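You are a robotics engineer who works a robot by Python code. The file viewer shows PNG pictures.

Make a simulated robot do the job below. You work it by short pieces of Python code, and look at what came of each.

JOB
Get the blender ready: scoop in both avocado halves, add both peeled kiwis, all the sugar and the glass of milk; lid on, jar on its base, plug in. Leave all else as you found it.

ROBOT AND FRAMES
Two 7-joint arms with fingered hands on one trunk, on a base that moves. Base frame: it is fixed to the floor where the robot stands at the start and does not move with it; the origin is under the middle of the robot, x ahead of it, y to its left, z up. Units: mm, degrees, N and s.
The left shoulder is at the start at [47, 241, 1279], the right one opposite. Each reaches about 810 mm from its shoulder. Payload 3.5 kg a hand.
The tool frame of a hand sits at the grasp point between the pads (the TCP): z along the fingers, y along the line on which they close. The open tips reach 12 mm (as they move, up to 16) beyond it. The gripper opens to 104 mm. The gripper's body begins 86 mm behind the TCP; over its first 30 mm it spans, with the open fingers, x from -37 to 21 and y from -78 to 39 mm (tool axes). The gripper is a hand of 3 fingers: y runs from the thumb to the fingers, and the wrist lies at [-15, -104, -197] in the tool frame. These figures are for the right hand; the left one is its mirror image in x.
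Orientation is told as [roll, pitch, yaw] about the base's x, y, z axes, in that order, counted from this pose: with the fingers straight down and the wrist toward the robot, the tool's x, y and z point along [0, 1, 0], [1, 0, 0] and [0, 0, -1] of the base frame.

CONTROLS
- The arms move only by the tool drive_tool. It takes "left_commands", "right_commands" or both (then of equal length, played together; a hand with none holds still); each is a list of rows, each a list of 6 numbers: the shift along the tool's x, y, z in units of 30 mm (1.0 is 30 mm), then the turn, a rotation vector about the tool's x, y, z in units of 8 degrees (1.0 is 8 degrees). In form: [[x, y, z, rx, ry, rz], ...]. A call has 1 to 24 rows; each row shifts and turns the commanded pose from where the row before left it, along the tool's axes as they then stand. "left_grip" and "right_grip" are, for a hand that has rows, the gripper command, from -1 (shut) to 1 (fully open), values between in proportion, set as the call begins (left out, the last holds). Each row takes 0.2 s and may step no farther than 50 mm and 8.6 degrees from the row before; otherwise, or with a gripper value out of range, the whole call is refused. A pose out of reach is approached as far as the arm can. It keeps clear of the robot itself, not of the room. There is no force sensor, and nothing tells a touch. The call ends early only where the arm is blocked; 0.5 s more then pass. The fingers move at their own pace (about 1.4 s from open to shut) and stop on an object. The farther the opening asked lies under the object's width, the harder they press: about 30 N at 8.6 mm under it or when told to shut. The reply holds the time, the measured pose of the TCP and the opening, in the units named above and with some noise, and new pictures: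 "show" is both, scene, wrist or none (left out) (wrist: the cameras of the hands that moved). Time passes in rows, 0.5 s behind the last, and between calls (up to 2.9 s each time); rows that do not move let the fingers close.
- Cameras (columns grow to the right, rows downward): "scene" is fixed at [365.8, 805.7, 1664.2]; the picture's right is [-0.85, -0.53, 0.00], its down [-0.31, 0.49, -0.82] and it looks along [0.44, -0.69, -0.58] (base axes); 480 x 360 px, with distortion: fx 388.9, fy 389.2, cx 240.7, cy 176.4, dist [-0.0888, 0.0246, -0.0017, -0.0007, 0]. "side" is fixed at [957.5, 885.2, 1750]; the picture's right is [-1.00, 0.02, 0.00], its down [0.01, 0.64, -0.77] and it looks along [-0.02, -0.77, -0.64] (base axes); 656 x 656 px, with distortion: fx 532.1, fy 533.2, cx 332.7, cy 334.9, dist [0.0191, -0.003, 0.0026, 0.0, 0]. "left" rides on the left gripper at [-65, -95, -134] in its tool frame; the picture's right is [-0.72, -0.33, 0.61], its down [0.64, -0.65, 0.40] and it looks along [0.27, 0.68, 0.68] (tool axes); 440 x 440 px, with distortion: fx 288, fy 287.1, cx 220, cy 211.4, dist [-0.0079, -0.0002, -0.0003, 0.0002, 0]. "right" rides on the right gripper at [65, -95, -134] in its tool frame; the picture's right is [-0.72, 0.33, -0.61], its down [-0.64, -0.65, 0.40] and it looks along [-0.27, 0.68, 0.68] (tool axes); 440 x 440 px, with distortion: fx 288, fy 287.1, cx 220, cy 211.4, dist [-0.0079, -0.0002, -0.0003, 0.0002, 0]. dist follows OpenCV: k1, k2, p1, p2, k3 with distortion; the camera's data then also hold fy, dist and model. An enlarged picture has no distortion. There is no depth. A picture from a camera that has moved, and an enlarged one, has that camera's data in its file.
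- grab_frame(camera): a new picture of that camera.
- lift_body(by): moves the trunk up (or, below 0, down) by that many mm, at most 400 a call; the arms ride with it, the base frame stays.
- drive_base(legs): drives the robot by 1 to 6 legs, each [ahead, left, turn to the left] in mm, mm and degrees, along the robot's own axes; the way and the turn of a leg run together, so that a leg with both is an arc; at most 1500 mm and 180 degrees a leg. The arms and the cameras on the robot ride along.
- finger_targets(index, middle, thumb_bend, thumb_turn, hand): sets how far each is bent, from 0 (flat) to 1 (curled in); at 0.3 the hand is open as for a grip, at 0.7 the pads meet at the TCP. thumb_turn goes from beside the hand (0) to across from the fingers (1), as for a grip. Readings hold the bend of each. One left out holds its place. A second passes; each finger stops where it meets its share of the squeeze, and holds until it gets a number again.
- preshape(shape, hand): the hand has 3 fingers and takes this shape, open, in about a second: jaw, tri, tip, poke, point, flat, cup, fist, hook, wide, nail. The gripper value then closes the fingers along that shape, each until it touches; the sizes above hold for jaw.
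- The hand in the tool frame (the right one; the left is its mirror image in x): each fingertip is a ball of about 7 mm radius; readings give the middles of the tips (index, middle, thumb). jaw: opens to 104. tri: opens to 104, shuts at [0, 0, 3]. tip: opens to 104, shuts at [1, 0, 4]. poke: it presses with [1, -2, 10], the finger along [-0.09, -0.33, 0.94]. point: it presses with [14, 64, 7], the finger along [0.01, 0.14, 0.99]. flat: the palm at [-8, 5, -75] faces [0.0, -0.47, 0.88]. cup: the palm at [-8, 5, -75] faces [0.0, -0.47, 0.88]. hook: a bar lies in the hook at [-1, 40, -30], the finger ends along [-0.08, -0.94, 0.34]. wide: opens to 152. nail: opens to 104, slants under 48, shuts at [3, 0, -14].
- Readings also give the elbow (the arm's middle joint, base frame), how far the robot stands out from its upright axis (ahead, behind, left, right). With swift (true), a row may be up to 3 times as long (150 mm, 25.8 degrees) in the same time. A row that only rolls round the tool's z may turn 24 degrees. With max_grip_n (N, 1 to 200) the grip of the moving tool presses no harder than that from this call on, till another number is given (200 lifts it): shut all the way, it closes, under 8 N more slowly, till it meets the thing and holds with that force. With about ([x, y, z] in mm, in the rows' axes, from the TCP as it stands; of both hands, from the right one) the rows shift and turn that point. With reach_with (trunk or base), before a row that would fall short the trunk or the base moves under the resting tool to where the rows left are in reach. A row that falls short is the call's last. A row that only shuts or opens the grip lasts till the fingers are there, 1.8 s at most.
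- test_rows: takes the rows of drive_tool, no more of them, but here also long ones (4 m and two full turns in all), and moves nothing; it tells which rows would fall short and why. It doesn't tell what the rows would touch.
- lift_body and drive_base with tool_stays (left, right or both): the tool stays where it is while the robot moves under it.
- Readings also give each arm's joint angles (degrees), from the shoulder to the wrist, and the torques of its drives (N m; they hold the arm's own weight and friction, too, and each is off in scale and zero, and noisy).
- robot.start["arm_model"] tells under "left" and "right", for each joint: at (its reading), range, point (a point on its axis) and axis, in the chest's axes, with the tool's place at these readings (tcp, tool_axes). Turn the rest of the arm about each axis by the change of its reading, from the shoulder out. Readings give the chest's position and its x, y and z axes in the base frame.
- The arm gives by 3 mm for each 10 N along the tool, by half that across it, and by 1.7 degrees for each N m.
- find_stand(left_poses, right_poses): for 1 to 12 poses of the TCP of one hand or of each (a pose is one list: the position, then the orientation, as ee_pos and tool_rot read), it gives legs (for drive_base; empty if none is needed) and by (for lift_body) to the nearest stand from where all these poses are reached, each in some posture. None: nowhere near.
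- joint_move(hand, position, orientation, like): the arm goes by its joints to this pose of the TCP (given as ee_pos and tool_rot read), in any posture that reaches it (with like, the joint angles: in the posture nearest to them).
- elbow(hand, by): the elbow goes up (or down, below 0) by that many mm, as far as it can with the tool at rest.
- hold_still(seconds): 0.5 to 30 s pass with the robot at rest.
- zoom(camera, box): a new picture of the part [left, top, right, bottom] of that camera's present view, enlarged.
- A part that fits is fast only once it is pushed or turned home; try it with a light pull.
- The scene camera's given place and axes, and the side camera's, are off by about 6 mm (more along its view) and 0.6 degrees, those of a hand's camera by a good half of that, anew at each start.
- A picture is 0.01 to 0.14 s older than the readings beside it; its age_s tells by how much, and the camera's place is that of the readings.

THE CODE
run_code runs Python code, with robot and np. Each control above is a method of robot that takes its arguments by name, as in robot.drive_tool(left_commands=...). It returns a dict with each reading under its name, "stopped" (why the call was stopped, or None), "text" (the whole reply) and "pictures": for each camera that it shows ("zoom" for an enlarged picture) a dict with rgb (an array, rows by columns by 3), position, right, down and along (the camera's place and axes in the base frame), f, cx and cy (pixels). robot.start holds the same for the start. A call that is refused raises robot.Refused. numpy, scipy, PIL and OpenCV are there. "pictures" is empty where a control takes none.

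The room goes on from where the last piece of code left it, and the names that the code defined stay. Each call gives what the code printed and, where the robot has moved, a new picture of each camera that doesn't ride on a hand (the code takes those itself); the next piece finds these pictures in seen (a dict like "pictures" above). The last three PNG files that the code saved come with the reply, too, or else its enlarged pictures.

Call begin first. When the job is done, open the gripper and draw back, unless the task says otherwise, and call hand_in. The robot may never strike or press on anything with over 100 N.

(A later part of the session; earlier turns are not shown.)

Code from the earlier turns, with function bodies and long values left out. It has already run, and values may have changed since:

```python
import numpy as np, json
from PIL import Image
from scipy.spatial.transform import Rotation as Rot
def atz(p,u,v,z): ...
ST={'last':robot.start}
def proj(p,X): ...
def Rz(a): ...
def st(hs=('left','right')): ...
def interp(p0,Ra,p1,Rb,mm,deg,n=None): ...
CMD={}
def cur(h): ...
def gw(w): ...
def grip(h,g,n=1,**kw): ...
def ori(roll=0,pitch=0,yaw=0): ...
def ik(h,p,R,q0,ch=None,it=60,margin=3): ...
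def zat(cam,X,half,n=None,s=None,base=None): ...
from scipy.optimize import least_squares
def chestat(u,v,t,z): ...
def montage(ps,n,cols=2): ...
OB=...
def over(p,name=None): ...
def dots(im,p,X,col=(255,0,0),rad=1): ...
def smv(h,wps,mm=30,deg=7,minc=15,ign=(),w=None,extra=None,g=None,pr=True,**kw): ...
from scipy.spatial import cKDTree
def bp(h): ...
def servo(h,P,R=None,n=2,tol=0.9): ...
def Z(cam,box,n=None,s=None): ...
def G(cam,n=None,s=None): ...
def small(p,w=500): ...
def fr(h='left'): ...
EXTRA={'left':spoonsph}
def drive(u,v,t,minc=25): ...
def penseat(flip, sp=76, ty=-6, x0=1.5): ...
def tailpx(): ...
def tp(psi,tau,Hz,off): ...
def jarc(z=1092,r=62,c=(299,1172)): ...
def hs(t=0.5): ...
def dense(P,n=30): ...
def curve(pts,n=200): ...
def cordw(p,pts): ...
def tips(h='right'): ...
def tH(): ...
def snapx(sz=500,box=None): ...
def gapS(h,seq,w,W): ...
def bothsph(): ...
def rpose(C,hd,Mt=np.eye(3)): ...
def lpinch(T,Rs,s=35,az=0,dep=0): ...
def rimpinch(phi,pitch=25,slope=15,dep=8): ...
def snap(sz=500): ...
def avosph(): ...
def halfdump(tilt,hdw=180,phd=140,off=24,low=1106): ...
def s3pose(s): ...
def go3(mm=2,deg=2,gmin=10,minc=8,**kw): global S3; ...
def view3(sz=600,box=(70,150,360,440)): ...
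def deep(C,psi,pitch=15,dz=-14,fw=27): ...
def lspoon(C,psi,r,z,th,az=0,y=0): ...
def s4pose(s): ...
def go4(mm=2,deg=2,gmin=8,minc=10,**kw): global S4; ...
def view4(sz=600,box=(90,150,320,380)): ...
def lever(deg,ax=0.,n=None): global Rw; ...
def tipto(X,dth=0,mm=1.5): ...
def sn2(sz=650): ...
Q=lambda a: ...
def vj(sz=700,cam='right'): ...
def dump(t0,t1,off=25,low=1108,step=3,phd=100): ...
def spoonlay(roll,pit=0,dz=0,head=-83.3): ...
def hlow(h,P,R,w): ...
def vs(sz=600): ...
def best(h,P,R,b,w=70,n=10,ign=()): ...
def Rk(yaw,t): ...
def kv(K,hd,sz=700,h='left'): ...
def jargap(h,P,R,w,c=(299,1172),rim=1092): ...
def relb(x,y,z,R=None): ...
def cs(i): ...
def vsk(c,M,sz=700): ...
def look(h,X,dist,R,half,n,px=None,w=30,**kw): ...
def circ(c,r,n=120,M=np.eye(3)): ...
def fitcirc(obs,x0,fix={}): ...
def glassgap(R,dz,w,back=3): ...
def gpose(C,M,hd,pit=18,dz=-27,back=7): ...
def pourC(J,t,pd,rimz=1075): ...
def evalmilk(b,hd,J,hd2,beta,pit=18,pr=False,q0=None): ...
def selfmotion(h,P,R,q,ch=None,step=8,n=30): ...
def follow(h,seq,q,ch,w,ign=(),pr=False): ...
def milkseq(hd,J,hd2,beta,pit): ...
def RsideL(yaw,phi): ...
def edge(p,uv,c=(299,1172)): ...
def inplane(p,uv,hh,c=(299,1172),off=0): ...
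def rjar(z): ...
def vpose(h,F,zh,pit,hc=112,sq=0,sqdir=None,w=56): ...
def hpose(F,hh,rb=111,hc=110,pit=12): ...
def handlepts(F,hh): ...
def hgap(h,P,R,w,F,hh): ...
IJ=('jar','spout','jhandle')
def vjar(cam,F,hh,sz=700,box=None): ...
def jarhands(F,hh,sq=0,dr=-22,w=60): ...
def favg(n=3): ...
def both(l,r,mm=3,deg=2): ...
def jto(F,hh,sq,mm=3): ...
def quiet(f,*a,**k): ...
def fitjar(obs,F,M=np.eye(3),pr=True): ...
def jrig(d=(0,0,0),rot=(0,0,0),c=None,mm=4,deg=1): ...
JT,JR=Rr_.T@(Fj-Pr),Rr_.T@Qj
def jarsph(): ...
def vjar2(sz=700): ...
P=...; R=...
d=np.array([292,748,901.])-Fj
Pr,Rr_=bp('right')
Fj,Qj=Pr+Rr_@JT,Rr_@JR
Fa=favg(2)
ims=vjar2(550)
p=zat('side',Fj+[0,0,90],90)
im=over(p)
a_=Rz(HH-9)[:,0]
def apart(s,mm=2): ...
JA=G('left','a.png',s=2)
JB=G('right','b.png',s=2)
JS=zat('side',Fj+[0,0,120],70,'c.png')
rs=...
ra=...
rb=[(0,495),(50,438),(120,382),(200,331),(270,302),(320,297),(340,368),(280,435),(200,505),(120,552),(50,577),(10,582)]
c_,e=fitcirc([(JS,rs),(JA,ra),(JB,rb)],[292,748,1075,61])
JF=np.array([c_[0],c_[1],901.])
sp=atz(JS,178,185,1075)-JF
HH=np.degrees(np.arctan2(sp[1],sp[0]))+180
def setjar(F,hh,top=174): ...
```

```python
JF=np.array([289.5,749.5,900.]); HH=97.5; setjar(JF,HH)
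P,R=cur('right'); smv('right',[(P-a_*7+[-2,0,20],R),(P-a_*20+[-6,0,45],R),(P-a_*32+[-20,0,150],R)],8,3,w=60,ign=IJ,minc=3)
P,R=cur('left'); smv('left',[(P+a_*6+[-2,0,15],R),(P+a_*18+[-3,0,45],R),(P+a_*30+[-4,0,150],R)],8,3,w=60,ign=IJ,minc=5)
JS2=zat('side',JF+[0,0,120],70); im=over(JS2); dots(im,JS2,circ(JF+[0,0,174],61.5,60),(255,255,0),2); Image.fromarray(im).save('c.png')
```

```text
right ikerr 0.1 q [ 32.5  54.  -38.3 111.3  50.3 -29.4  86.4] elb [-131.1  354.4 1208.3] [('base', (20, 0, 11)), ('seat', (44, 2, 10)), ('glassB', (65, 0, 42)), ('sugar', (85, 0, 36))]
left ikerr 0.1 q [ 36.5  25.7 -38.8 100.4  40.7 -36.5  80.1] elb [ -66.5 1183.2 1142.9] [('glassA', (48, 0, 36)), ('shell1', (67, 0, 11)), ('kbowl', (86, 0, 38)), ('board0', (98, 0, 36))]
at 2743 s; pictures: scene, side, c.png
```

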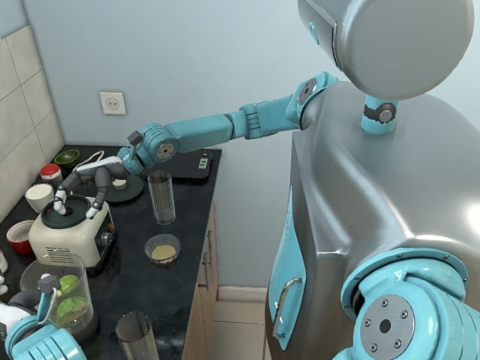

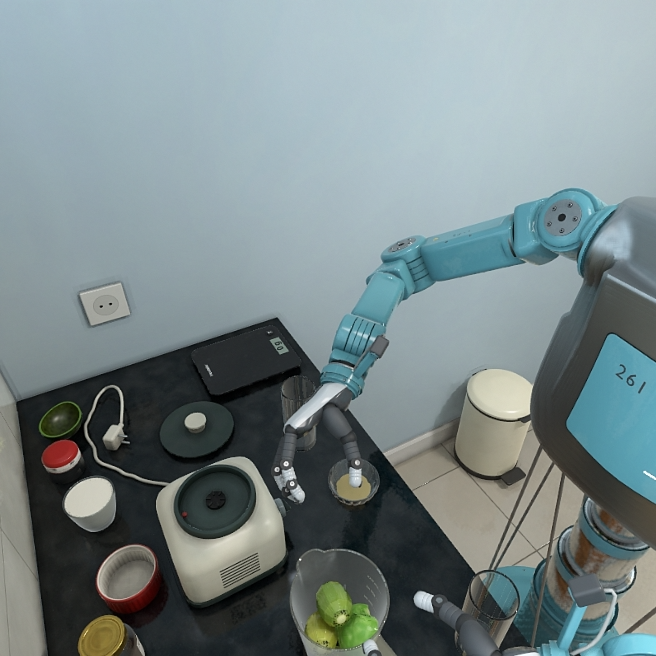

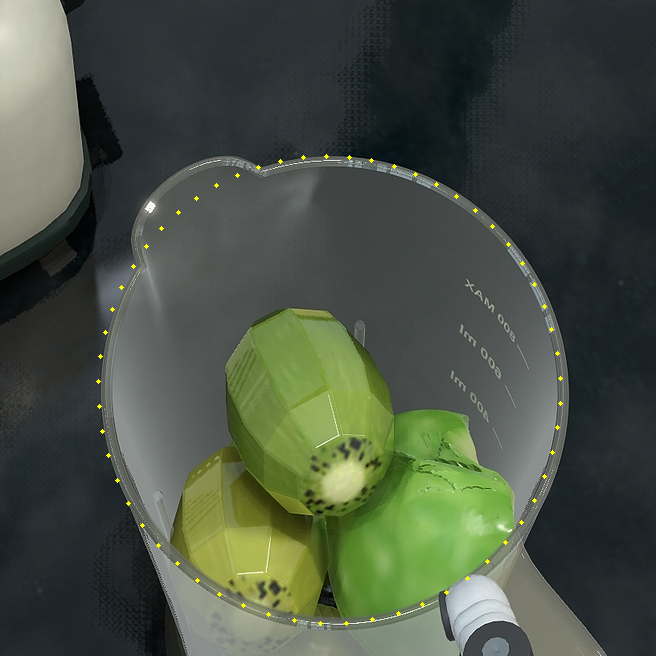

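```python
smv('right',[relb(470,-240,1230,ori(0,-25,25))],25,6,w=60)
smv('left',[relb(480,120,1200,RsideL(-55,30))],25,6,w=20,g=gw(20))
drive(-287,660,0); st()
SG=np.array([130,549,945.]); Rl_=RsideL(-60,28)
G1=look('left',SG-[0,0,15],260,Rl_,75,'a.png',(320,270),w=20); print(G1['position']); G0=zat('side',SG-[0,0,20],36,'b.png')
```

```text
right ikerr 0.3 q [ 55.1  74.3 -47.9 129.7  53.6 -46.5  37.4] elb [-154.7  303.8 1315. ] [('spout', (86, 0, 19)), ('jar', (89, 0, 19)), ('seat', (138, 0, 15)), ('base', (151, 0, 18))]
  dev right [ 1.8  2.5 -0.5] 0.4
left ikerr 0.1 q [ 23.4  31.2 -27.8 135.1  10.  -74.5 104.1] elb [-122.6 1213.9 1123.7] [('jhandle', (88, 0, 19)), ('jar', (93, 0, 19)), ('glassA', (141, 0, 29)), ('spout', (168, 0, 19))]
drive clearance (66, 'side')
t 2749.2 base [-291.1  657.5    0.1] chest [-277.7  657.7 1361.9] trunk [-456.0, 298.0]
left [ 191.5  780.8 1200.6] rpy [-60.2   0.1  35. ] w 19.2 jaw q [ 22.8  31.3 -27.1 135.3  10.3 -74.2 103.8] elb [-141.6 1044.7 1125.8]
right [ 184.5  421.  1229.2] rpy [  0.  -25.1  25.2] w 59.0 jaw q [ 54.1  73.3 -46.7 129.7  53.2 -47.2  37. ] elb [-157.1  138.3 1312.5]
left ikerr 0.0 q [-11.9  10.  -43.2 106.  -49.5 -31.9 124.5] elb [-309.9  931.7 1064.8] [('glassA', (33, 8, 10)), ('counter', (33, 14, 19)), ('sugar', (44, 14, 9)), ('jar', (62, 4, 17))]
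[ -58.6  664.9 1071.7]
at 2754 s; pictures: scene, side, a.png, b.png
```

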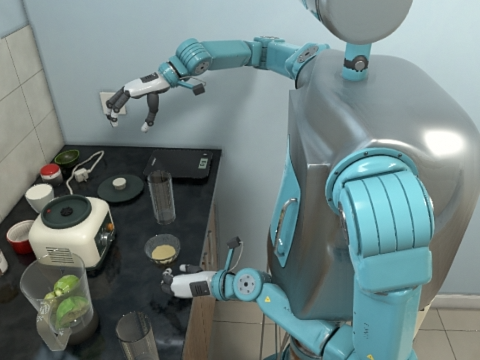

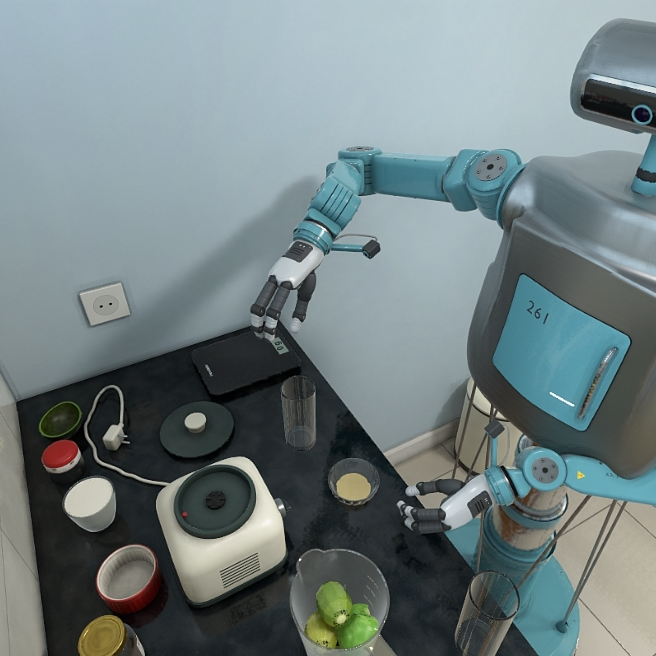

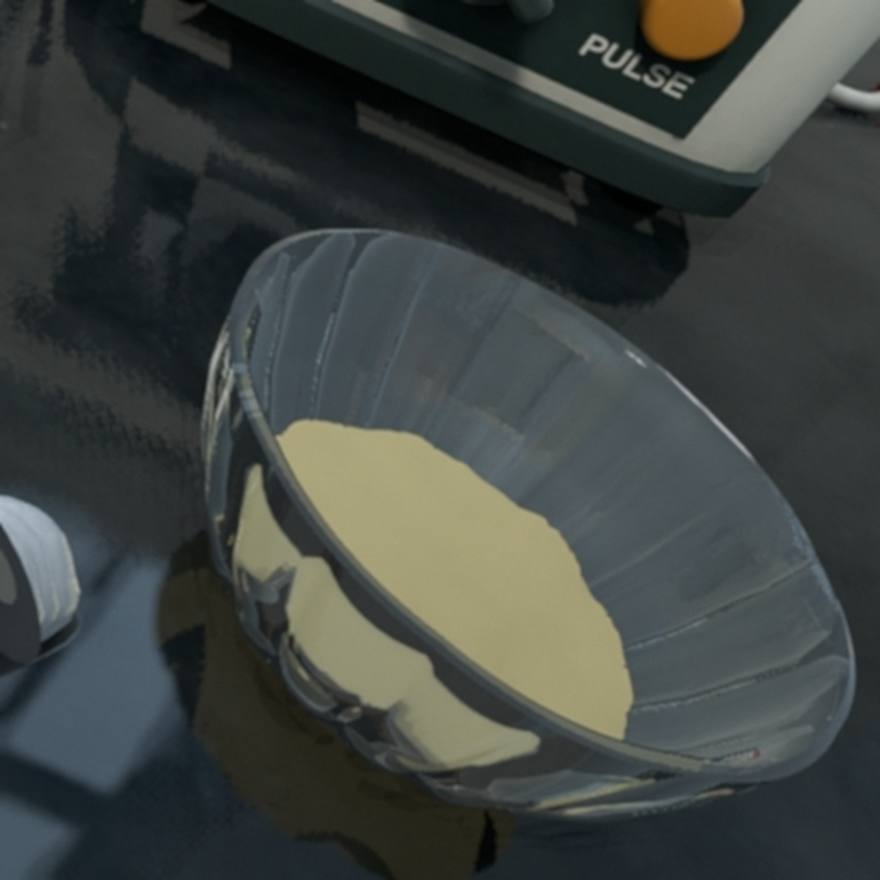

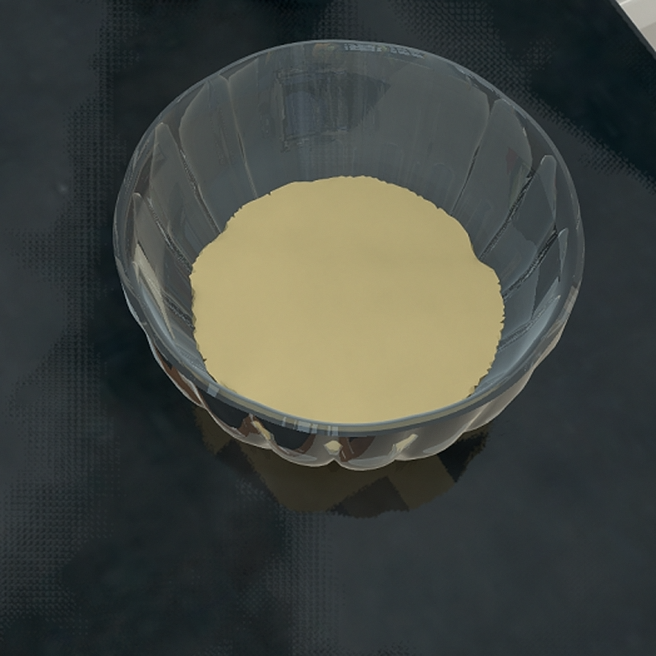

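```python
g1=[(230,320),(250,270),(285,240),(340,228),(420,236),(510,272),(600,323),(690,390),(765,470),(825,565),(854,660),(840,730),(800,772),(740,785),(660,770),(570,738),(480,685),(390,612),(310,525),(255,435),(232,370)]
g0=[(113,230),(125,175),(160,115),(220,68),(290,43),(360,39),(430,54),(500,90),(555,145),(582,210),(580,275),(550,335),(495,392),(420,427),(340,436),(260,418),(190,380),(135,315)]
c_,e=fitcirc([(G1,g1),(G0,g0)],[130,549,945,46]); print(c_,e)
s1=[(290,425),(350,423),(420,436),(480,480),(545,520),(590,590),(622,650),(632,700)]; s0=[(192,275),(225,225),(270,190),(340,177),(400,186),(455,222),(497,280),(503,325),(490,370),(200,350)]
print('sugar surface',fitcirc([(G1,s1),(G0,s0)],[130,549,915,32]))
SG=c_[:3].copy(); SGr=c_[3]; SG0=SG.copy()
def bpinch(h,C,M,phi,pitch=26,slope=14,dep=11):
    n=Rz(phi)[:,0]; tg=Rz(phi+(90 if h=='right' else -90))[:,0]; s=np.radians(slope); up=np.array([0,0,1.])
    y=n*np.cos(s)-up*np.sin(s); dn=-n*np.sin(s)-up*np.cos(s); z=tg*np.cos(np.radians(pitch))+dn*np.sin(np.radians(pitch)); R=np.array([np.cross(y,z),y,z]).T
    return np.array(C)+M@(n*(SGr-1.5)+dn*dep-R@[0,0,3]),M@R
def bdump(t,pd,off=14,low=14):
    d=Rz(pd)[:,0]; M=Rot.from_rotvec(Rz(pd)[:,1]*np.radians(t)).as_matrix(); tr=np.radians(t)
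    foot=max(0,42*np.cos(tr)-22*np.sin(tr),28*np.cos(tr)-7*np.sin(tr))
    L=np.array([JF[0],JF[1],JF[2]+174+low+foot])-d*np.interp(t,[0,45,120],[-5,off,off]); return L-M@(d*SGr),M
def sugseq(h,phi,phi2,dl):
    I=np.eye(3); pd=phi2+(dl if h=='right' else -dl); P0,R_=bpinch(h,SG,I,phi); P2,R2=bpinch(h,*bdump(0,pd),phi2)
    return [(P0+[0,0,30],R_),(P0,R_),(P0+[0,0,100],R_),(P0+[0,0,200],R_)]+interp(P0+[0,0,200],R_,P2,R2,80,15)+[bpinch(h,*bdump(t,pd),phi2) for t in range(15,136,15)]
OBs=dict(OB)
for k_ in list(OB):
    if OB[k_][1]>1100: OB.pop(k_)
for h,phis,phi2s,bs in (('left',(30,50),(0,25,50),((-290,660,0,1360),)),('right',(-60,-75),(-20,-45,-65),((-283,780,0,1360),))):
  for b in bs:
    for phi in phis:
      P0,R_=bpinch(h,SG,np.eye(3),phi); q=ik(h,P0,R_,[10,25,-35,100,10,-30,90],chestat(*b))[0]
      for phi2 in phi2s:
        print(h,phi,phi2,[(dl,follow(h,sugseq(h,phi,phi2,dl),q,chestat(*b),3,('counter','sugar'))) for dl in (125,150,180)])
OB.clear(); OB.update(OBs)
```

```text
[119.9 540.9 939.6  46.5] 0.43
sugar surface (array([119.3, 540.3, 912.6,  31.5]), np.float64(0.49))
left 30 0 [(125, (0, 8, 28, (28, 'jar', 6))), (150, (0, 8, 5, (-5, 'glassA', 16))), (180, (11, 3, 28, (-3, 'glassA', 14)))]
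left 30 25 [(125, (0, 8, 28, (28, 'jar', 6))), (150, (0, 8, 20, (28, 'jar', 6))), (180, (0, 8, 2, (-29, 'glassA', 14)))]
left 30 50 [(125, (36, 3, 28, (28, 'jar', 6))), (150, (0, 8, 28, (28, 'jar', 6))), (180, (0, 3, 11, (-65, 'glassA', 16)))]
left 50 0 [(125, (0, 3, 34, (28, 'jar', 6))), (150, (0, 3, 5, (-5, 'glassA', 16))), (180, (11, 3, 34, (-3, 'glassA', 14)))]
left 50 25 [(125, (0, 3, 34, (28, 'jar', 6))), (150, (0, 3, 26, (28, 'jar', 6))), (180, (0, 3, 1, (-29, 'glassA', 14)))]
left 50 50 [(125, (36, 3, 34, (28, 'jar', 6))), (150, (0, 3, 34, (28, 'jar', 6))), (180, (0, 3, 11, (-65, 'glassA', 16)))]
right -60 -20 [(125, (16, 3, 26, (9, 'glassA', 16))), (150, (16, 3, 26, (6, 'glassA', 16))), (180, (16, 3, 1, (13, 'glassB', 0)))]
right -60 -45 [(125, (73, 3, 26, (13, 'glassB', 0))), (150, (16, 3, 26, (-19, 'glassA', 16))), (180, (16, 3, 26, (13, 'glassB', 0)))]
right -60 -65 [(125, (122, 3, 26, (13, 'glassB', 0))), (150, (16, 3, 26, (-5, 'glassA', 15))), (180, (16, 3, 26, (-8, 'glassA', 14)))]
right -75 -20 [(125, (31, 3, 28, (9, 'glassA', 16))), (150, (31, 3, 22, (6, 'glassA', 16))), (180, (31, 3, 1, (28, 'glassB', 0)))]
right -75 -45 [(125, (74, 3, 28, (28, 'glassB', 0))), (150, (31, 3, 28, (-19, 'glassA', 16))), (180, (31, 3, 9, (28, 'glassB', 0)))]
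right -75 -65 [(125, (122, 3, 28, (28, 'glassB', 0))), (150, (31, 3, 28, (-5, 'glassA', 16))), (180, (31, 3, 28, (-8, 'glassA', 14)))]
at 2754 s; pictures: none, as the robot has not moved
```

```python
OB['sugar']=[119.9,540.9,47,940]
GA0=zat('side',[118,849,1000],60,'a.png'); GB0=zat('side',[150,398,990],50,'b.png'); GB1=zat('left',[150,398,990],90,'c.png')
for k_ in list(OB):
    if OB[k_][1]>1100: OBs[k_]=OB.pop(k_)
for b in ((-290,660,0,1360),(-330,620,0,1360),(-310,560,0,1380)):
    P0,R_=bpinch('left',SG,np.eye(3),30); q=ik('left',P0,R_,[10,25,-35,100,10,-30,90],chestat(*b))[0]
    sq=sugseq('left',30,22,150); sq=sq[:3]+[(P0+[50,30,200],R_)]+interp(P0+[50,30,200],R_,*sq[-10],80,15)+sq[-9:]
    print(b,follow('left',sq,q,chestat(*b),3,('counter','sugar'),pr=b[0]==-330))
```

```text
out of view 520.2861957243758 269.4399151609841
(-290, 660, 0, 1360) (0, 12, 11, (26, 'glassA', 16))
0 [155. 565. 960.] [  6.  -4. -31.  90. -10. -34.  96.] [-248.  827. 1061.] (85, 'base', 0)
1 [155. 565. 930.] [  6.  -4. -30.  83. -12. -28.  97.] [-248.  824. 1062.] (85, 'base', 1)
2 [ 155.  565. 1030.] [  8.  -3. -32. 102.  -8. -48.  95.] [-239.  828. 1063.] (87, 'base', 2)
3 [ 205.  595. 1130.] [ 22.  -2. -27. 108.   2. -65.  92.] [-167.  835. 1085.] (68, 'jar', 3)
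4 [ 243.  646. 1128.] [ 27.   5. -22. 102.  16. -62.  85.] [-144.  874. 1096.] (36, 'jar', 4)
5 [ 280.  698. 1125.] [ 32.  11. -18.  93.  29. -58.  77.] [-121.  909. 1115.] (31, 'jar', 5)
6 [ 317.  749. 1123.] [ 39.  16. -17.  81.  43. -53.  66.] [ -98.  937. 1140.] (28, 'jar', 6)
7 [ 354.  801. 1121.] [ 48.  19. -16.  62.  58. -51.  49.] [ -70.  950. 1176.] (34, 'jar', 7)
8 [ 357.  805. 1136.] [ 46.  21. -19.  70.  48. -47.  49.] [ -76.  959. 1172.] (53, 'jar', 8)
9 [ 357.  805. 1148.] [ 45.  22. -22.  77.  37. -43.  50.] [ -84.  964. 1166.] (63, 'jar', 9)
10 [ 354.  801. 1156.] [ 42.  22. -24.  83.  23. -39.  50.] [ -93.  964. 1157.] (69, 'jar', 10)
11 [ 344.  789. 1165.] [ 38.  21. -26.  89.   8. -37.  49.] [-105.  956. 1142.] (74, 'jar', 11)
12 [ 332.  773. 1168.] [ 34.  18. -27.  93.  -8. -33.  47.] [-120.  943. 1125.] (77, 'jar', 12)
13 [ 319.  756. 1173.] [ 30.  15. -27.  96. -24. -27.  44.] [-136.  926. 1109.] (75, 'glassA', 13)
14 [ 305.  739. 1172.] [ 24.  10. -25.  96. -42. -19.  42.] [-157.  901. 1092.] (62, 'glassA', 14)
15 [ 292.  722. 1166.] [ 18.  -2. -14.  93. -67.  -1.  39.] [-188.  843. 1076.] (45, 'glassA', 15)
16 [ 280.  707. 1155.] [ 14. -20.   4.  88. -74.  27.  16.] [-208.  760. 1086.] (26, 'glassA', 16)
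(-330, 620, 0, 1360) (0, 3, 1, (26, 'glassA', 16))
(-310, 560, 0, 1380) (0, 14, 5, (26, 'glassA', 16))
at 2754 s; pictures: a.png, b.png
```

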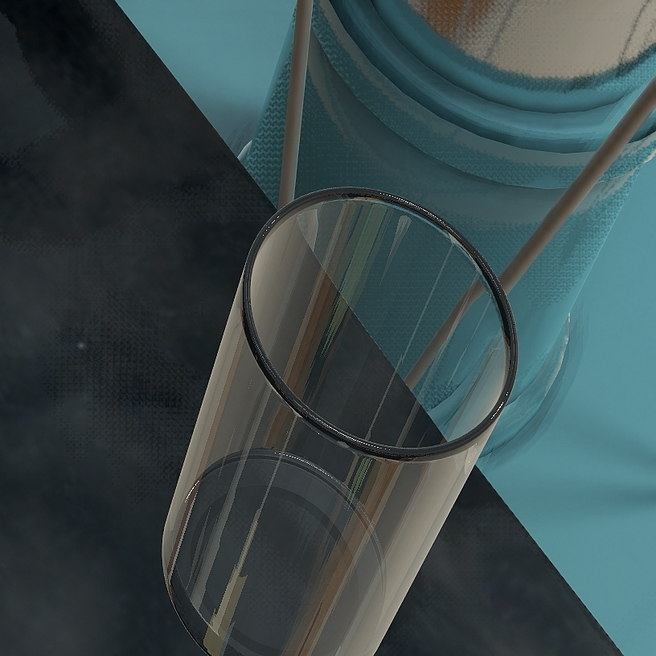

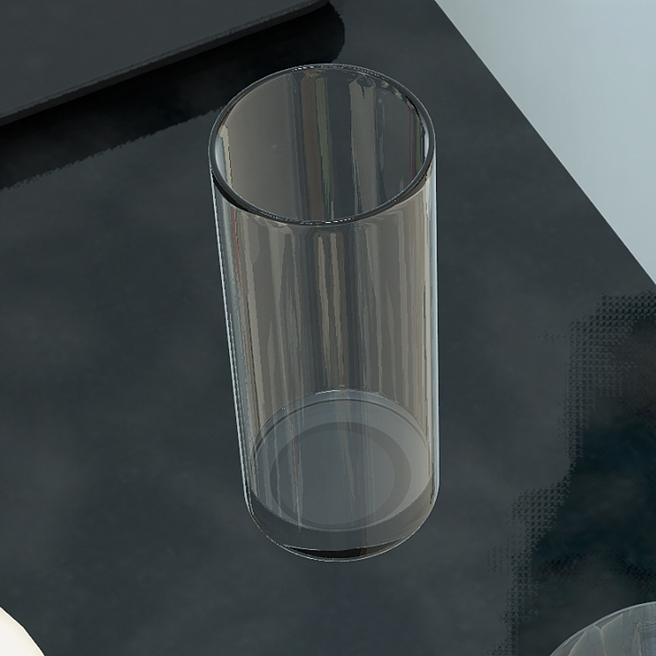

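```python
fb=fitcirc([(GB0,[(246,495),(258,530),(295,555),(340,562),(390,550),(425,520),(438,485)])],[150,398,902,31],fix={2:902})[0]
tb=fitcirc([(GB0,[(209,150),(230,100),(280,69),(330,63),(390,78),(428,115),(435,160),(405,200),(340,224),(270,220),(222,192)])],[fb[0],fb[1],1060,31],fix={0:fb[0],1:fb[1]}); print(fb,tb)
ta=fitcirc([(GA0,[(243,300),(255,240),(295,200),(350,187),(420,205),(480,255),(515,325),(515,390),(480,440),(410,461),(330,440),(270,380)])],[118,849,1056,31],fix={2:tb[0][2]}); print(ta, fitcirc([(GA0,[(162,555),(175,610),(210,655)]),],[118,849,902,31],fix={2:902,3:fb[3]}))
OB.update({k_:v for k_,v in OBs.items() if k_ not in OB})
OB['glassB']=[fb[0],fb[1],33,tb[0][2]+1]; OB['glassA']=[ta[0][0],ta[0][1],33,tb[0][2]+1]
Pp,Rp=bpinch('left',SG,np.eye(3),30)
smv('left',[(cur('left')[0]+[10,-10,40],Rp),(Pp+[0,0,32],Rp)],10,4,w=18,g=gw(18),minc=8); servo('left',Pp+[0,0,32],n=1)
def vsug(C,M=np.eye(3),sz=700,box=(70,170,340,440)):
    p=Z('left',list(box)); im=over(p); dots(im,p,circ(C,SGr,60,M),rad=2); return small(im,sz)
montage([vsug(SG)],'a.png',1)
```

```text
[142.1 385.4 902.   29.7] (array([ 142.1,  385.4, 1050.4,   32.3]), np.float64(0.38))
(array([ 111.6,  847.1, 1050.4,   32.2]), np.float64(0.23)) (array([110.5, 845.9, 902. ,  29.7]), np.float64(0.16))
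left ikerr 0.2 q [  8.1   0.4 -45.4  91.  -24.4 -39.3 119.3] elb [-206.1  880.5 1062.9] [('sugar', (4, 15, 19)), ('counter', (40, 15, 19)), ('base', (80, 15, 9)), ('jar', (94, 15, 10))]
[('sugar', (4, 15, 19)), ('counter', (40, 15, 19)), ('base', (80, 15, 9)), ('jar', (94, 15, 10))]
Traceback (most recent call last):
  File "code615", line 7, in <module>
    smv('left',[(cur('left')[0]+[10,-10,40],Rp),(Pp+[0,0,32],Rp)],10,4,w=18,g=gw(18),minc=8); servo('left',Pp+[0,0,32],n=1)
    ~~~^^^^^^^^^^^^^^^^^^^^^^^^^^^^^^^^^^^^^^^^^^^^^^^^^^^^^^^^^^^^^^^^^^^^^^^^^^^^^^^^^^^^^
  File "code28", line 7, in smv
    if b[0][1][0]<minc: print(b); raise RuntimeError('too close')
                                  ^^^^^^^^^^^^^^^^^^^^^^^^^^^^^^^
RuntimeError: too close
at 2754 s; pictures: none, as the robot has not moved
```

```python
smv('left',[(cur('left')[0]+[10,-10,45],Rp),(Pp+[0,0,42],Rp)],10,4,w=18,g=gw(18),minc=8); servo('left',Pp+[0,0,42],n=1)
def vsug(C,M=np.eye(3),sz=700,box=(70,170,340,440)):
    p=Z('left',list(box)); im=over(p); dots(im,p,circ(C,SGr,60,M),rad=2); return small(im,sz)
montage([vsug(SG)],'a.png',1)
```

```text
left ikerr 0.3 q [  8.3   0.6 -45.6  93.1 -23.3 -41.2 118.3] elb [-205.   881.6 1063.1] [('sugar', (13, 14, 19)), ('counter', (41, 0, 19)), ('base', (80, 14, 9)), ('jar', (94, 14, 10))]
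at [156.3 565.7 972.8] err [0.8 1.2 0.6]
at 2758 s; pictures: scene, side, a.png
```

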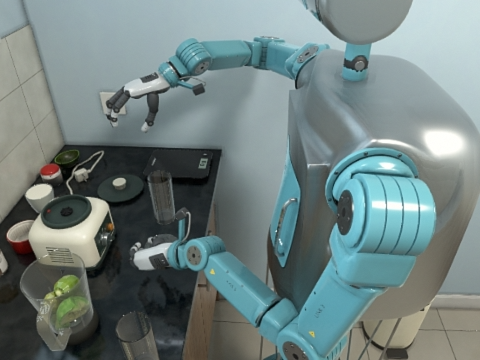

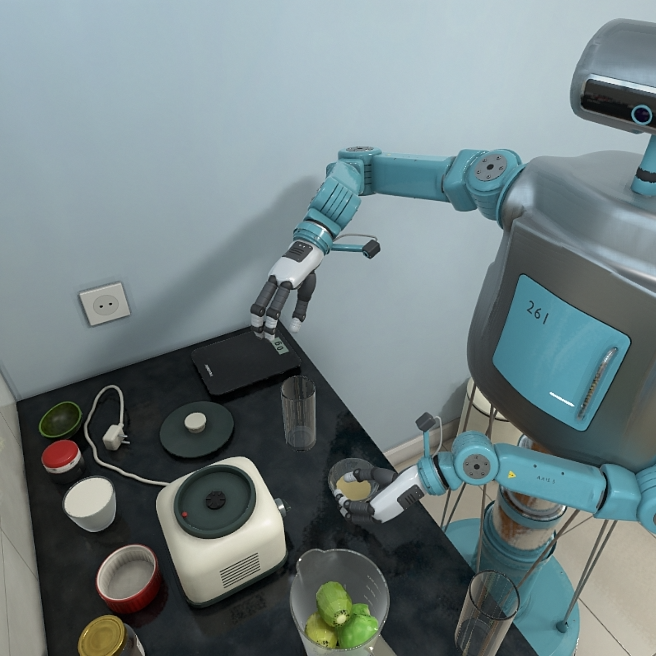

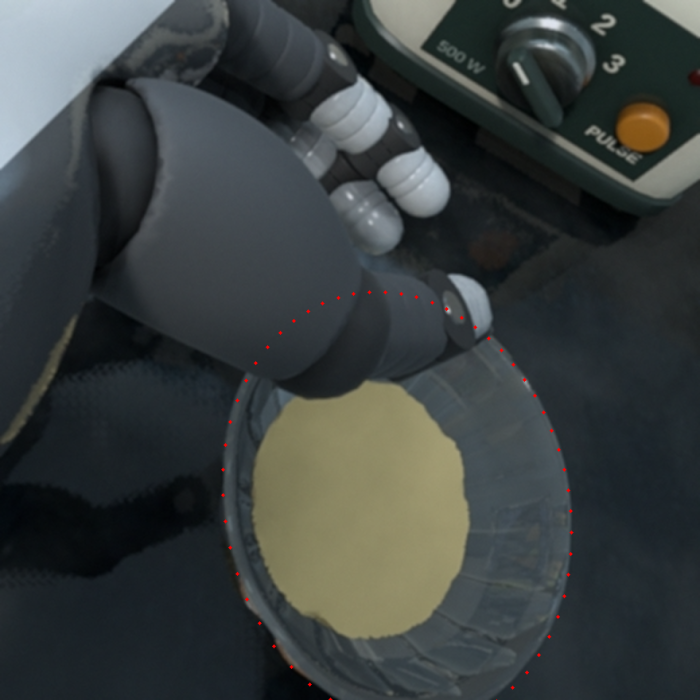

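```python
OFL=cur('left')[0]-bp('left')[0]
smv('left',[(Pp+OFL+[0,0,14],Rp),(Pp+OFL,Rp)],4,3,w=18,minc=3,ign=('sugar',)); print(bp('left')[0]-Pp); ims=[vsug(SG,sz=500)]
grip('left',-1,6,max_grip_n=7); hs(.5); fr('left'); grip('left',-1,2,max_grip_n=22); fr('left'); ims.append(vsug(SG,sz=500))
P,R=cur('left'); smv('left',[(P+[0,0,12],R)],2,3,w=3,minc=3,ign=('sugar',),pr=False); hs(1); fr('left'); ims.append(vsug(SG+[0,0,12],sz=500)); hs(3); ims.append(vsug(SG+[0,0,12],sz=500))
montage(ims,'a.png',2); GS1=Z('left',[70,170,340,440],'b.png'); GS0=zat('side',SG,40,'c.png')
```

```text
left ikerr 0.1 q [  6.8  -1.1 -43.9  84.3 -28.6 -32.8 122.1] elb [-212.1  872.9 1062.3] [('counter', (8, 11, 19)), ('base', (82, 11, 9)), ('jar', (95, 0, 10)), ('spout', (119, 2, 13))]
[-0.7 -1.2 -0.5]
0.1 [[-5.5, 8.7, 3.8], [10.5, 6.4, 4.0], [-0.3, -6.3, 3.3]] [0.7, 0.7, 0.7, 1.0]
0.1 [[-6.6, 7.4, 2.8], [10.5, 6.4, 4.0], [-1.2, -5.1, 2.8]] [0.7, 0.7, 0.7, 1.0]
0.1 [[-2.2, 6.8, 2.9], [11.7, 5.5, 3.8], [2.0, -5.0, 3.2]] [0.7, 0.7, 0.7, 1.0]
at 2769 s; pictures: scene, side, a.png, b.png, c.png
```

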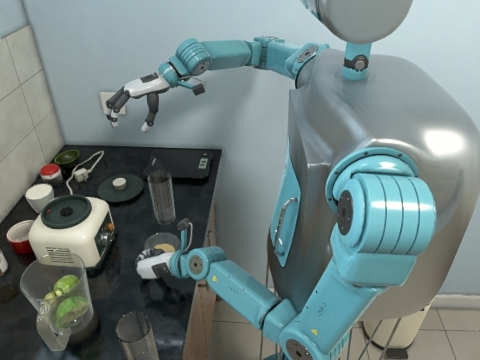

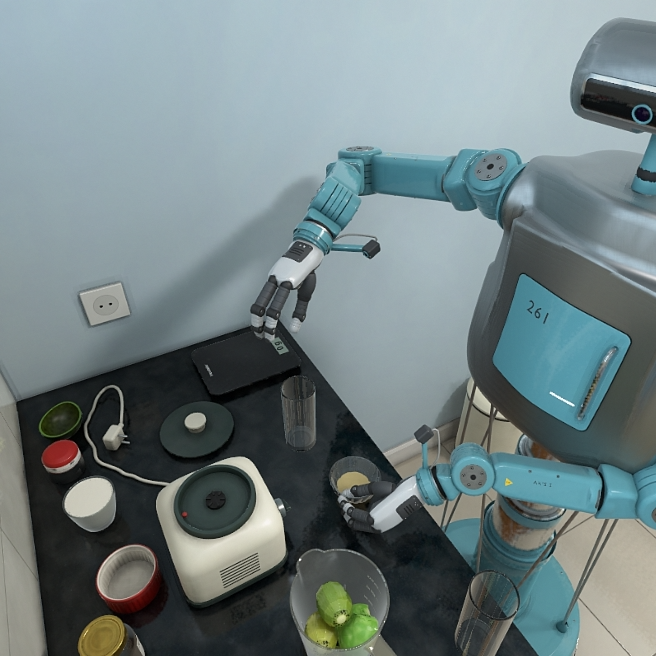

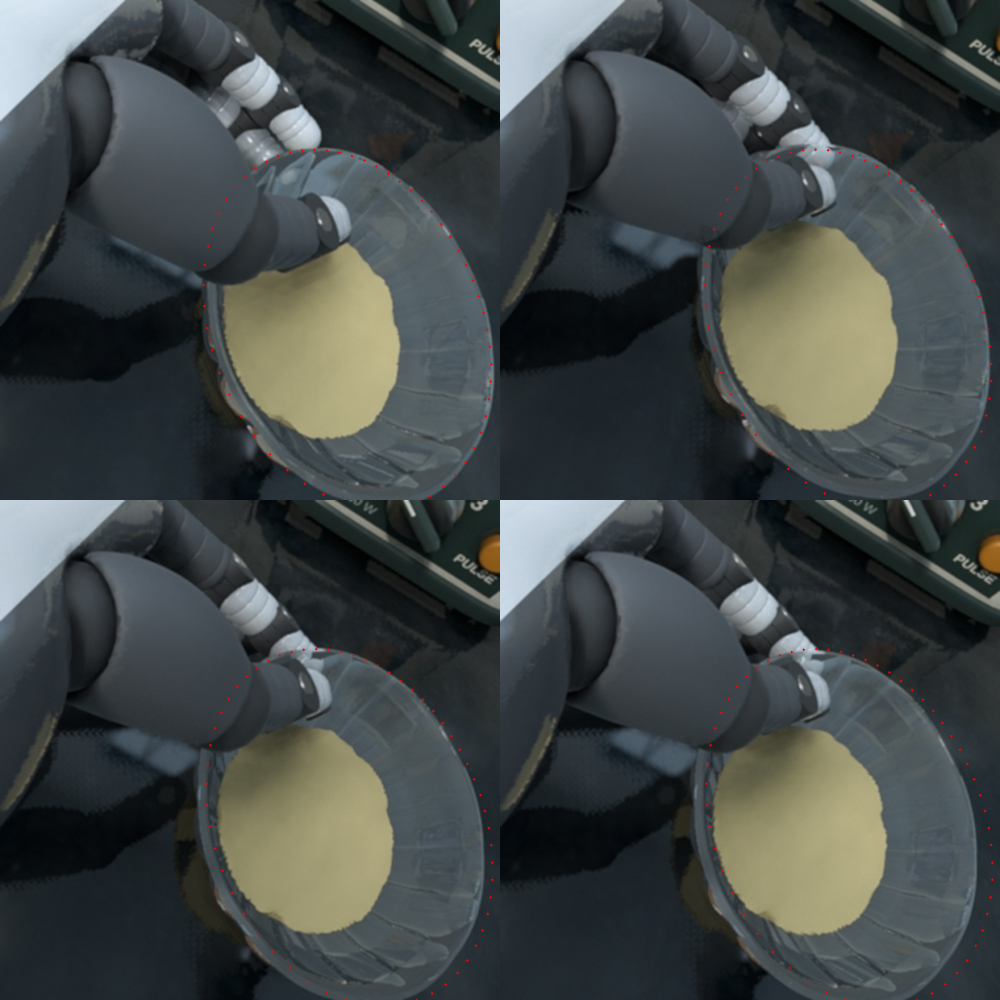

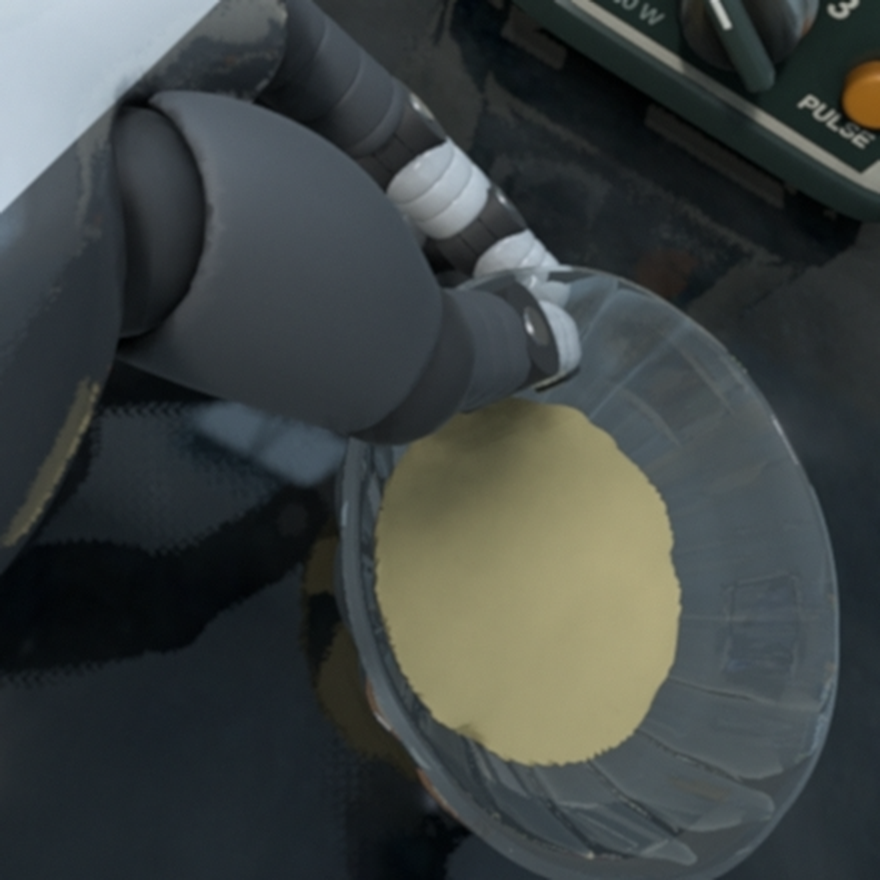

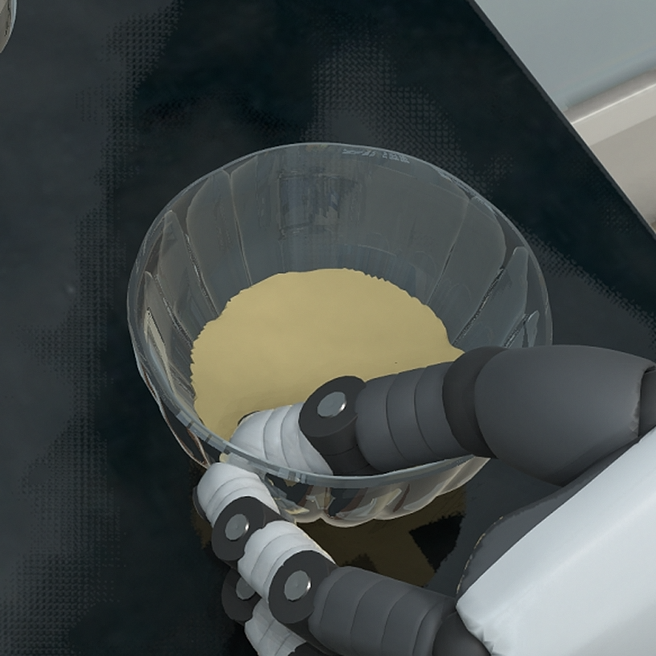

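```python
def fitring(obs,C,r,M=np.eye(3),pr=True):
    def mk(x): return np.array(C)+x[:3],Rot.from_rotvec(np.radians([x[3],x[4],0])).as_matrix()@M
    def f(x):
        c,Q=mk(x); R_=[]
        for p,P in obs:
            uv=proj(p,circ(c,r,500,Q)); d,i=cKDTree(uv).query(np.array(P,float),k=1); i=np.clip(i,1,498); e=uv[i+1]-uv[i-1]; D=np.array(P)-uv[i]
            R_+=list((D[:,0]*e[:,1]-D[:,1]*e[:,0])/np.linalg.norm(e,axis=1)*np.linalg.norm(c-p['position'])/(p['f']*p.get('s',1)))
        return np.r_[R_,x*.005]
    s=least_squares(f,np.zeros(5),loss='soft_l1',f_scale=.7); c,Q=mk(s.x)
    if pr: print('c',c.round(1),'lean(u,v)',np.degrees(Q[:2,2]).round(1).tolist(),'rms',np.sqrt(np.mean(s.fun[:-5]**2)).round(2))
    return c,Q
g1=[(500,272),(560,266),(640,286),(720,340),(785,425),(825,520),(839,620),(830,730),(795,815),(735,870),(540,868),(470,815),(405,725),(360,620),(341,530),(347,450)]
g0=[(127,305),(140,245),(180,190),(245,154),(310,142),(385,148),(455,175),(515,225),(547,285),(552,340),(460,462),(400,479),(330,484),(260,471),(195,437),(145,375)]
Cb,Qb=fitring([(GS1,g1),(GS0,g0)],SG+[0,0,10],SGr)
hs(5); fr('left'); montage([vsug(Cb,Qb,600),(lambda p:(lambda im:(dots(im,p,circ(Cb,SGr,60,Qb),rad=2),small(im,600))[1])(over(p)))(zat('side',SG,40))],'a.png')
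```

```text
c [118.9 542.7 949.1] lean(u,v) [-2.2, -1.6] rms 0.43
0.1 [[-3.4, 5.7, 2.9], [13.9, 6.3, 2.7], [2.1, -6.2, 2.6]] [0.71, 0.7, 0.7, 1.0]
at 2774 s; pictures: scene, side, a.png
```

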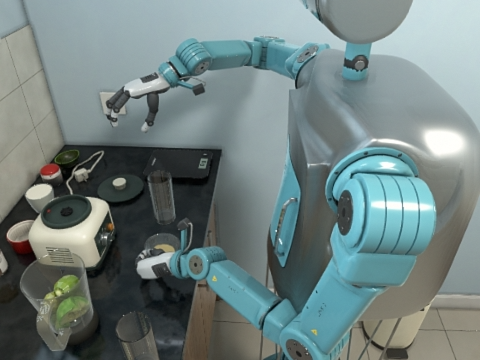

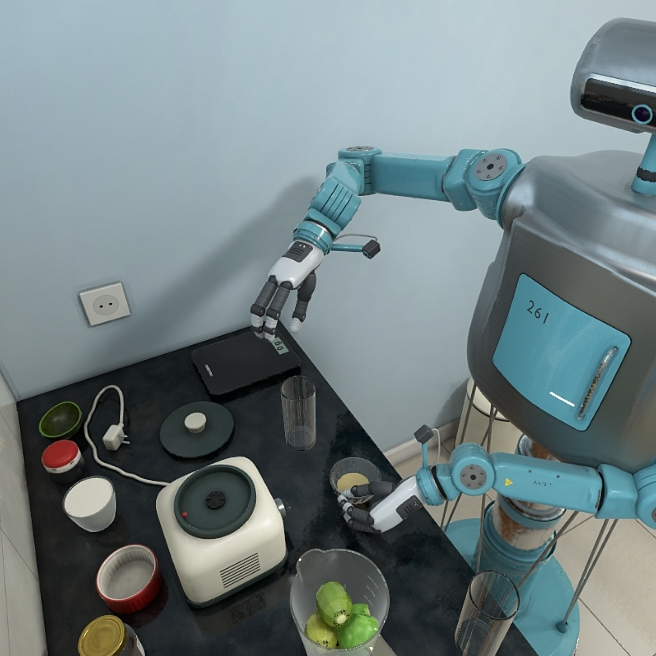

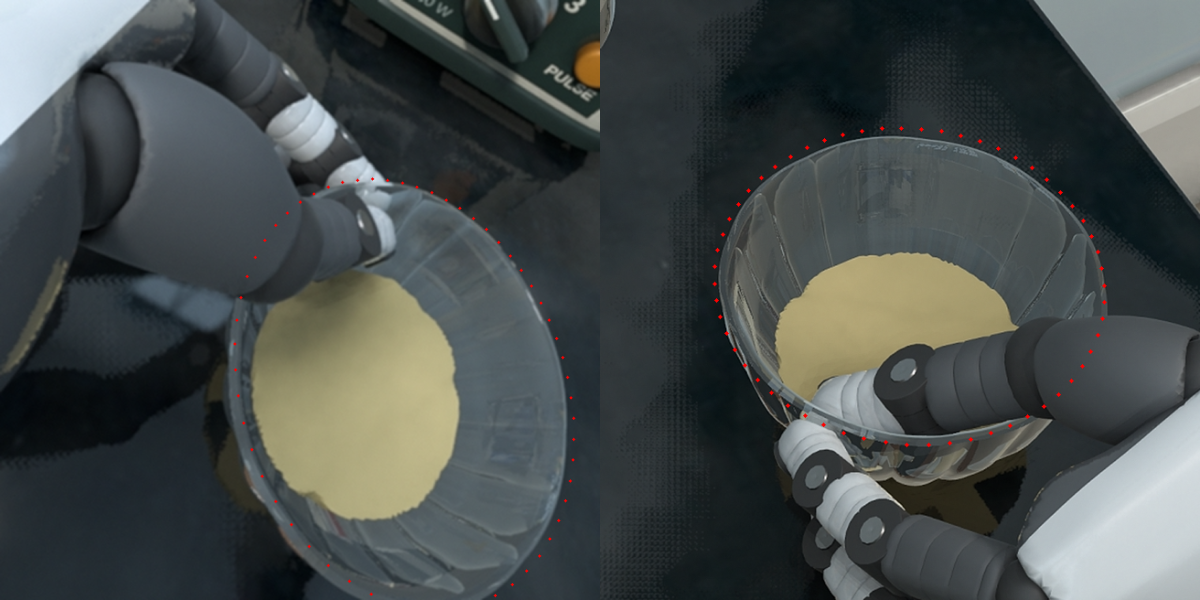

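```python
P,R=cur('left'); smv('left',[(P+[0,0,-11],R)],2,3,w=3,minc=3,ign=('sugar',),pr=False); grip('left',gw(16),4)
GS1=Z('left',[70,170,340,440]); im=over(GS1); dots(im,GS1,circ(SG,SGr,60),rad=2); ims=[small(im,500)]
BPK=dict(pitch=22,slope=20,dep=16)
Pp,Rp=bpinch('left',SG,np.eye(3),30,**BPK); print(hlow('left',Pp,Rp,16),hlow('left',Pp,Rp,3))
smv('left',[(Pp+OFL,Rp)],2,2,w=16,minc=0,ign=('sugar',))
grip('left',-1,6,max_grip_n=7); grip('left',-1,2,max_grip_n=200); hs(.5); fr('left'); ims.append(vsug(SG,sz=500))
P,R=cur('left'); smv('left',[(P+[0,0,14],R)],2,3,w=3,minc=0,ign=('sugar',),pr=False); fr('left'); ims.append(vsug(SG+[0,0,14],sz=500))
for i in range(3): hs(3); fr('left'); ims.append(vsug(SG+[0,0,14],sz=500))
montage(ims,'a.png',3); GS1=Z('left',[70,170,340,440],'b.png'); GS0=zat('side',SG,40,'c.png')
```

```text
0.03028367793513098 1.7183349947690658
left ikerr 0.1 q [  6.1  -1.2 -42.5  82.9 -24.6 -29.2 124.7] elb [-215.2  872.9 1062.6] [('counter', (0, 3, 16)), ('base', (83, 0, 9)), ('jar', (97, 0, 10)), ('glassA', (118, 3, 38))]
0.0 [[-2.6, 5.0, 3.5], [9.0, 4.2, 4.3], [0.5, -6.8, 2.1]] [0.71, 0.71, 0.7, 1.0]
0.0 [[-5.8, 3.8, 3.1], [9.0, 4.2, 4.3], [0.3, -6.0, 1.9]] [0.71, 0.71, 0.7, 1.0]
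0.0 [[-5.8, 3.8, 3.1], [11.0, 4.0, 4.2], [0.3, -6.0, 1.9]] [0.71, 0.71, 0.7, 1.0]
0.0 [[-6.6, 4.8, 3.2], [10.4, 2.9, 2.8], [0.3, -6.0, 1.9]] [0.71, 0.71, 0.7, 1.0]
0.0 [[-6.6, 4.8, 3.2], [10.4, 2.9, 2.8], [0.3, -6.0, 1.9]] [0.71, 0.71, 0.7, 1.0]
at 2793 s; pictures: scene, side, a.png, b.png, c.png
```

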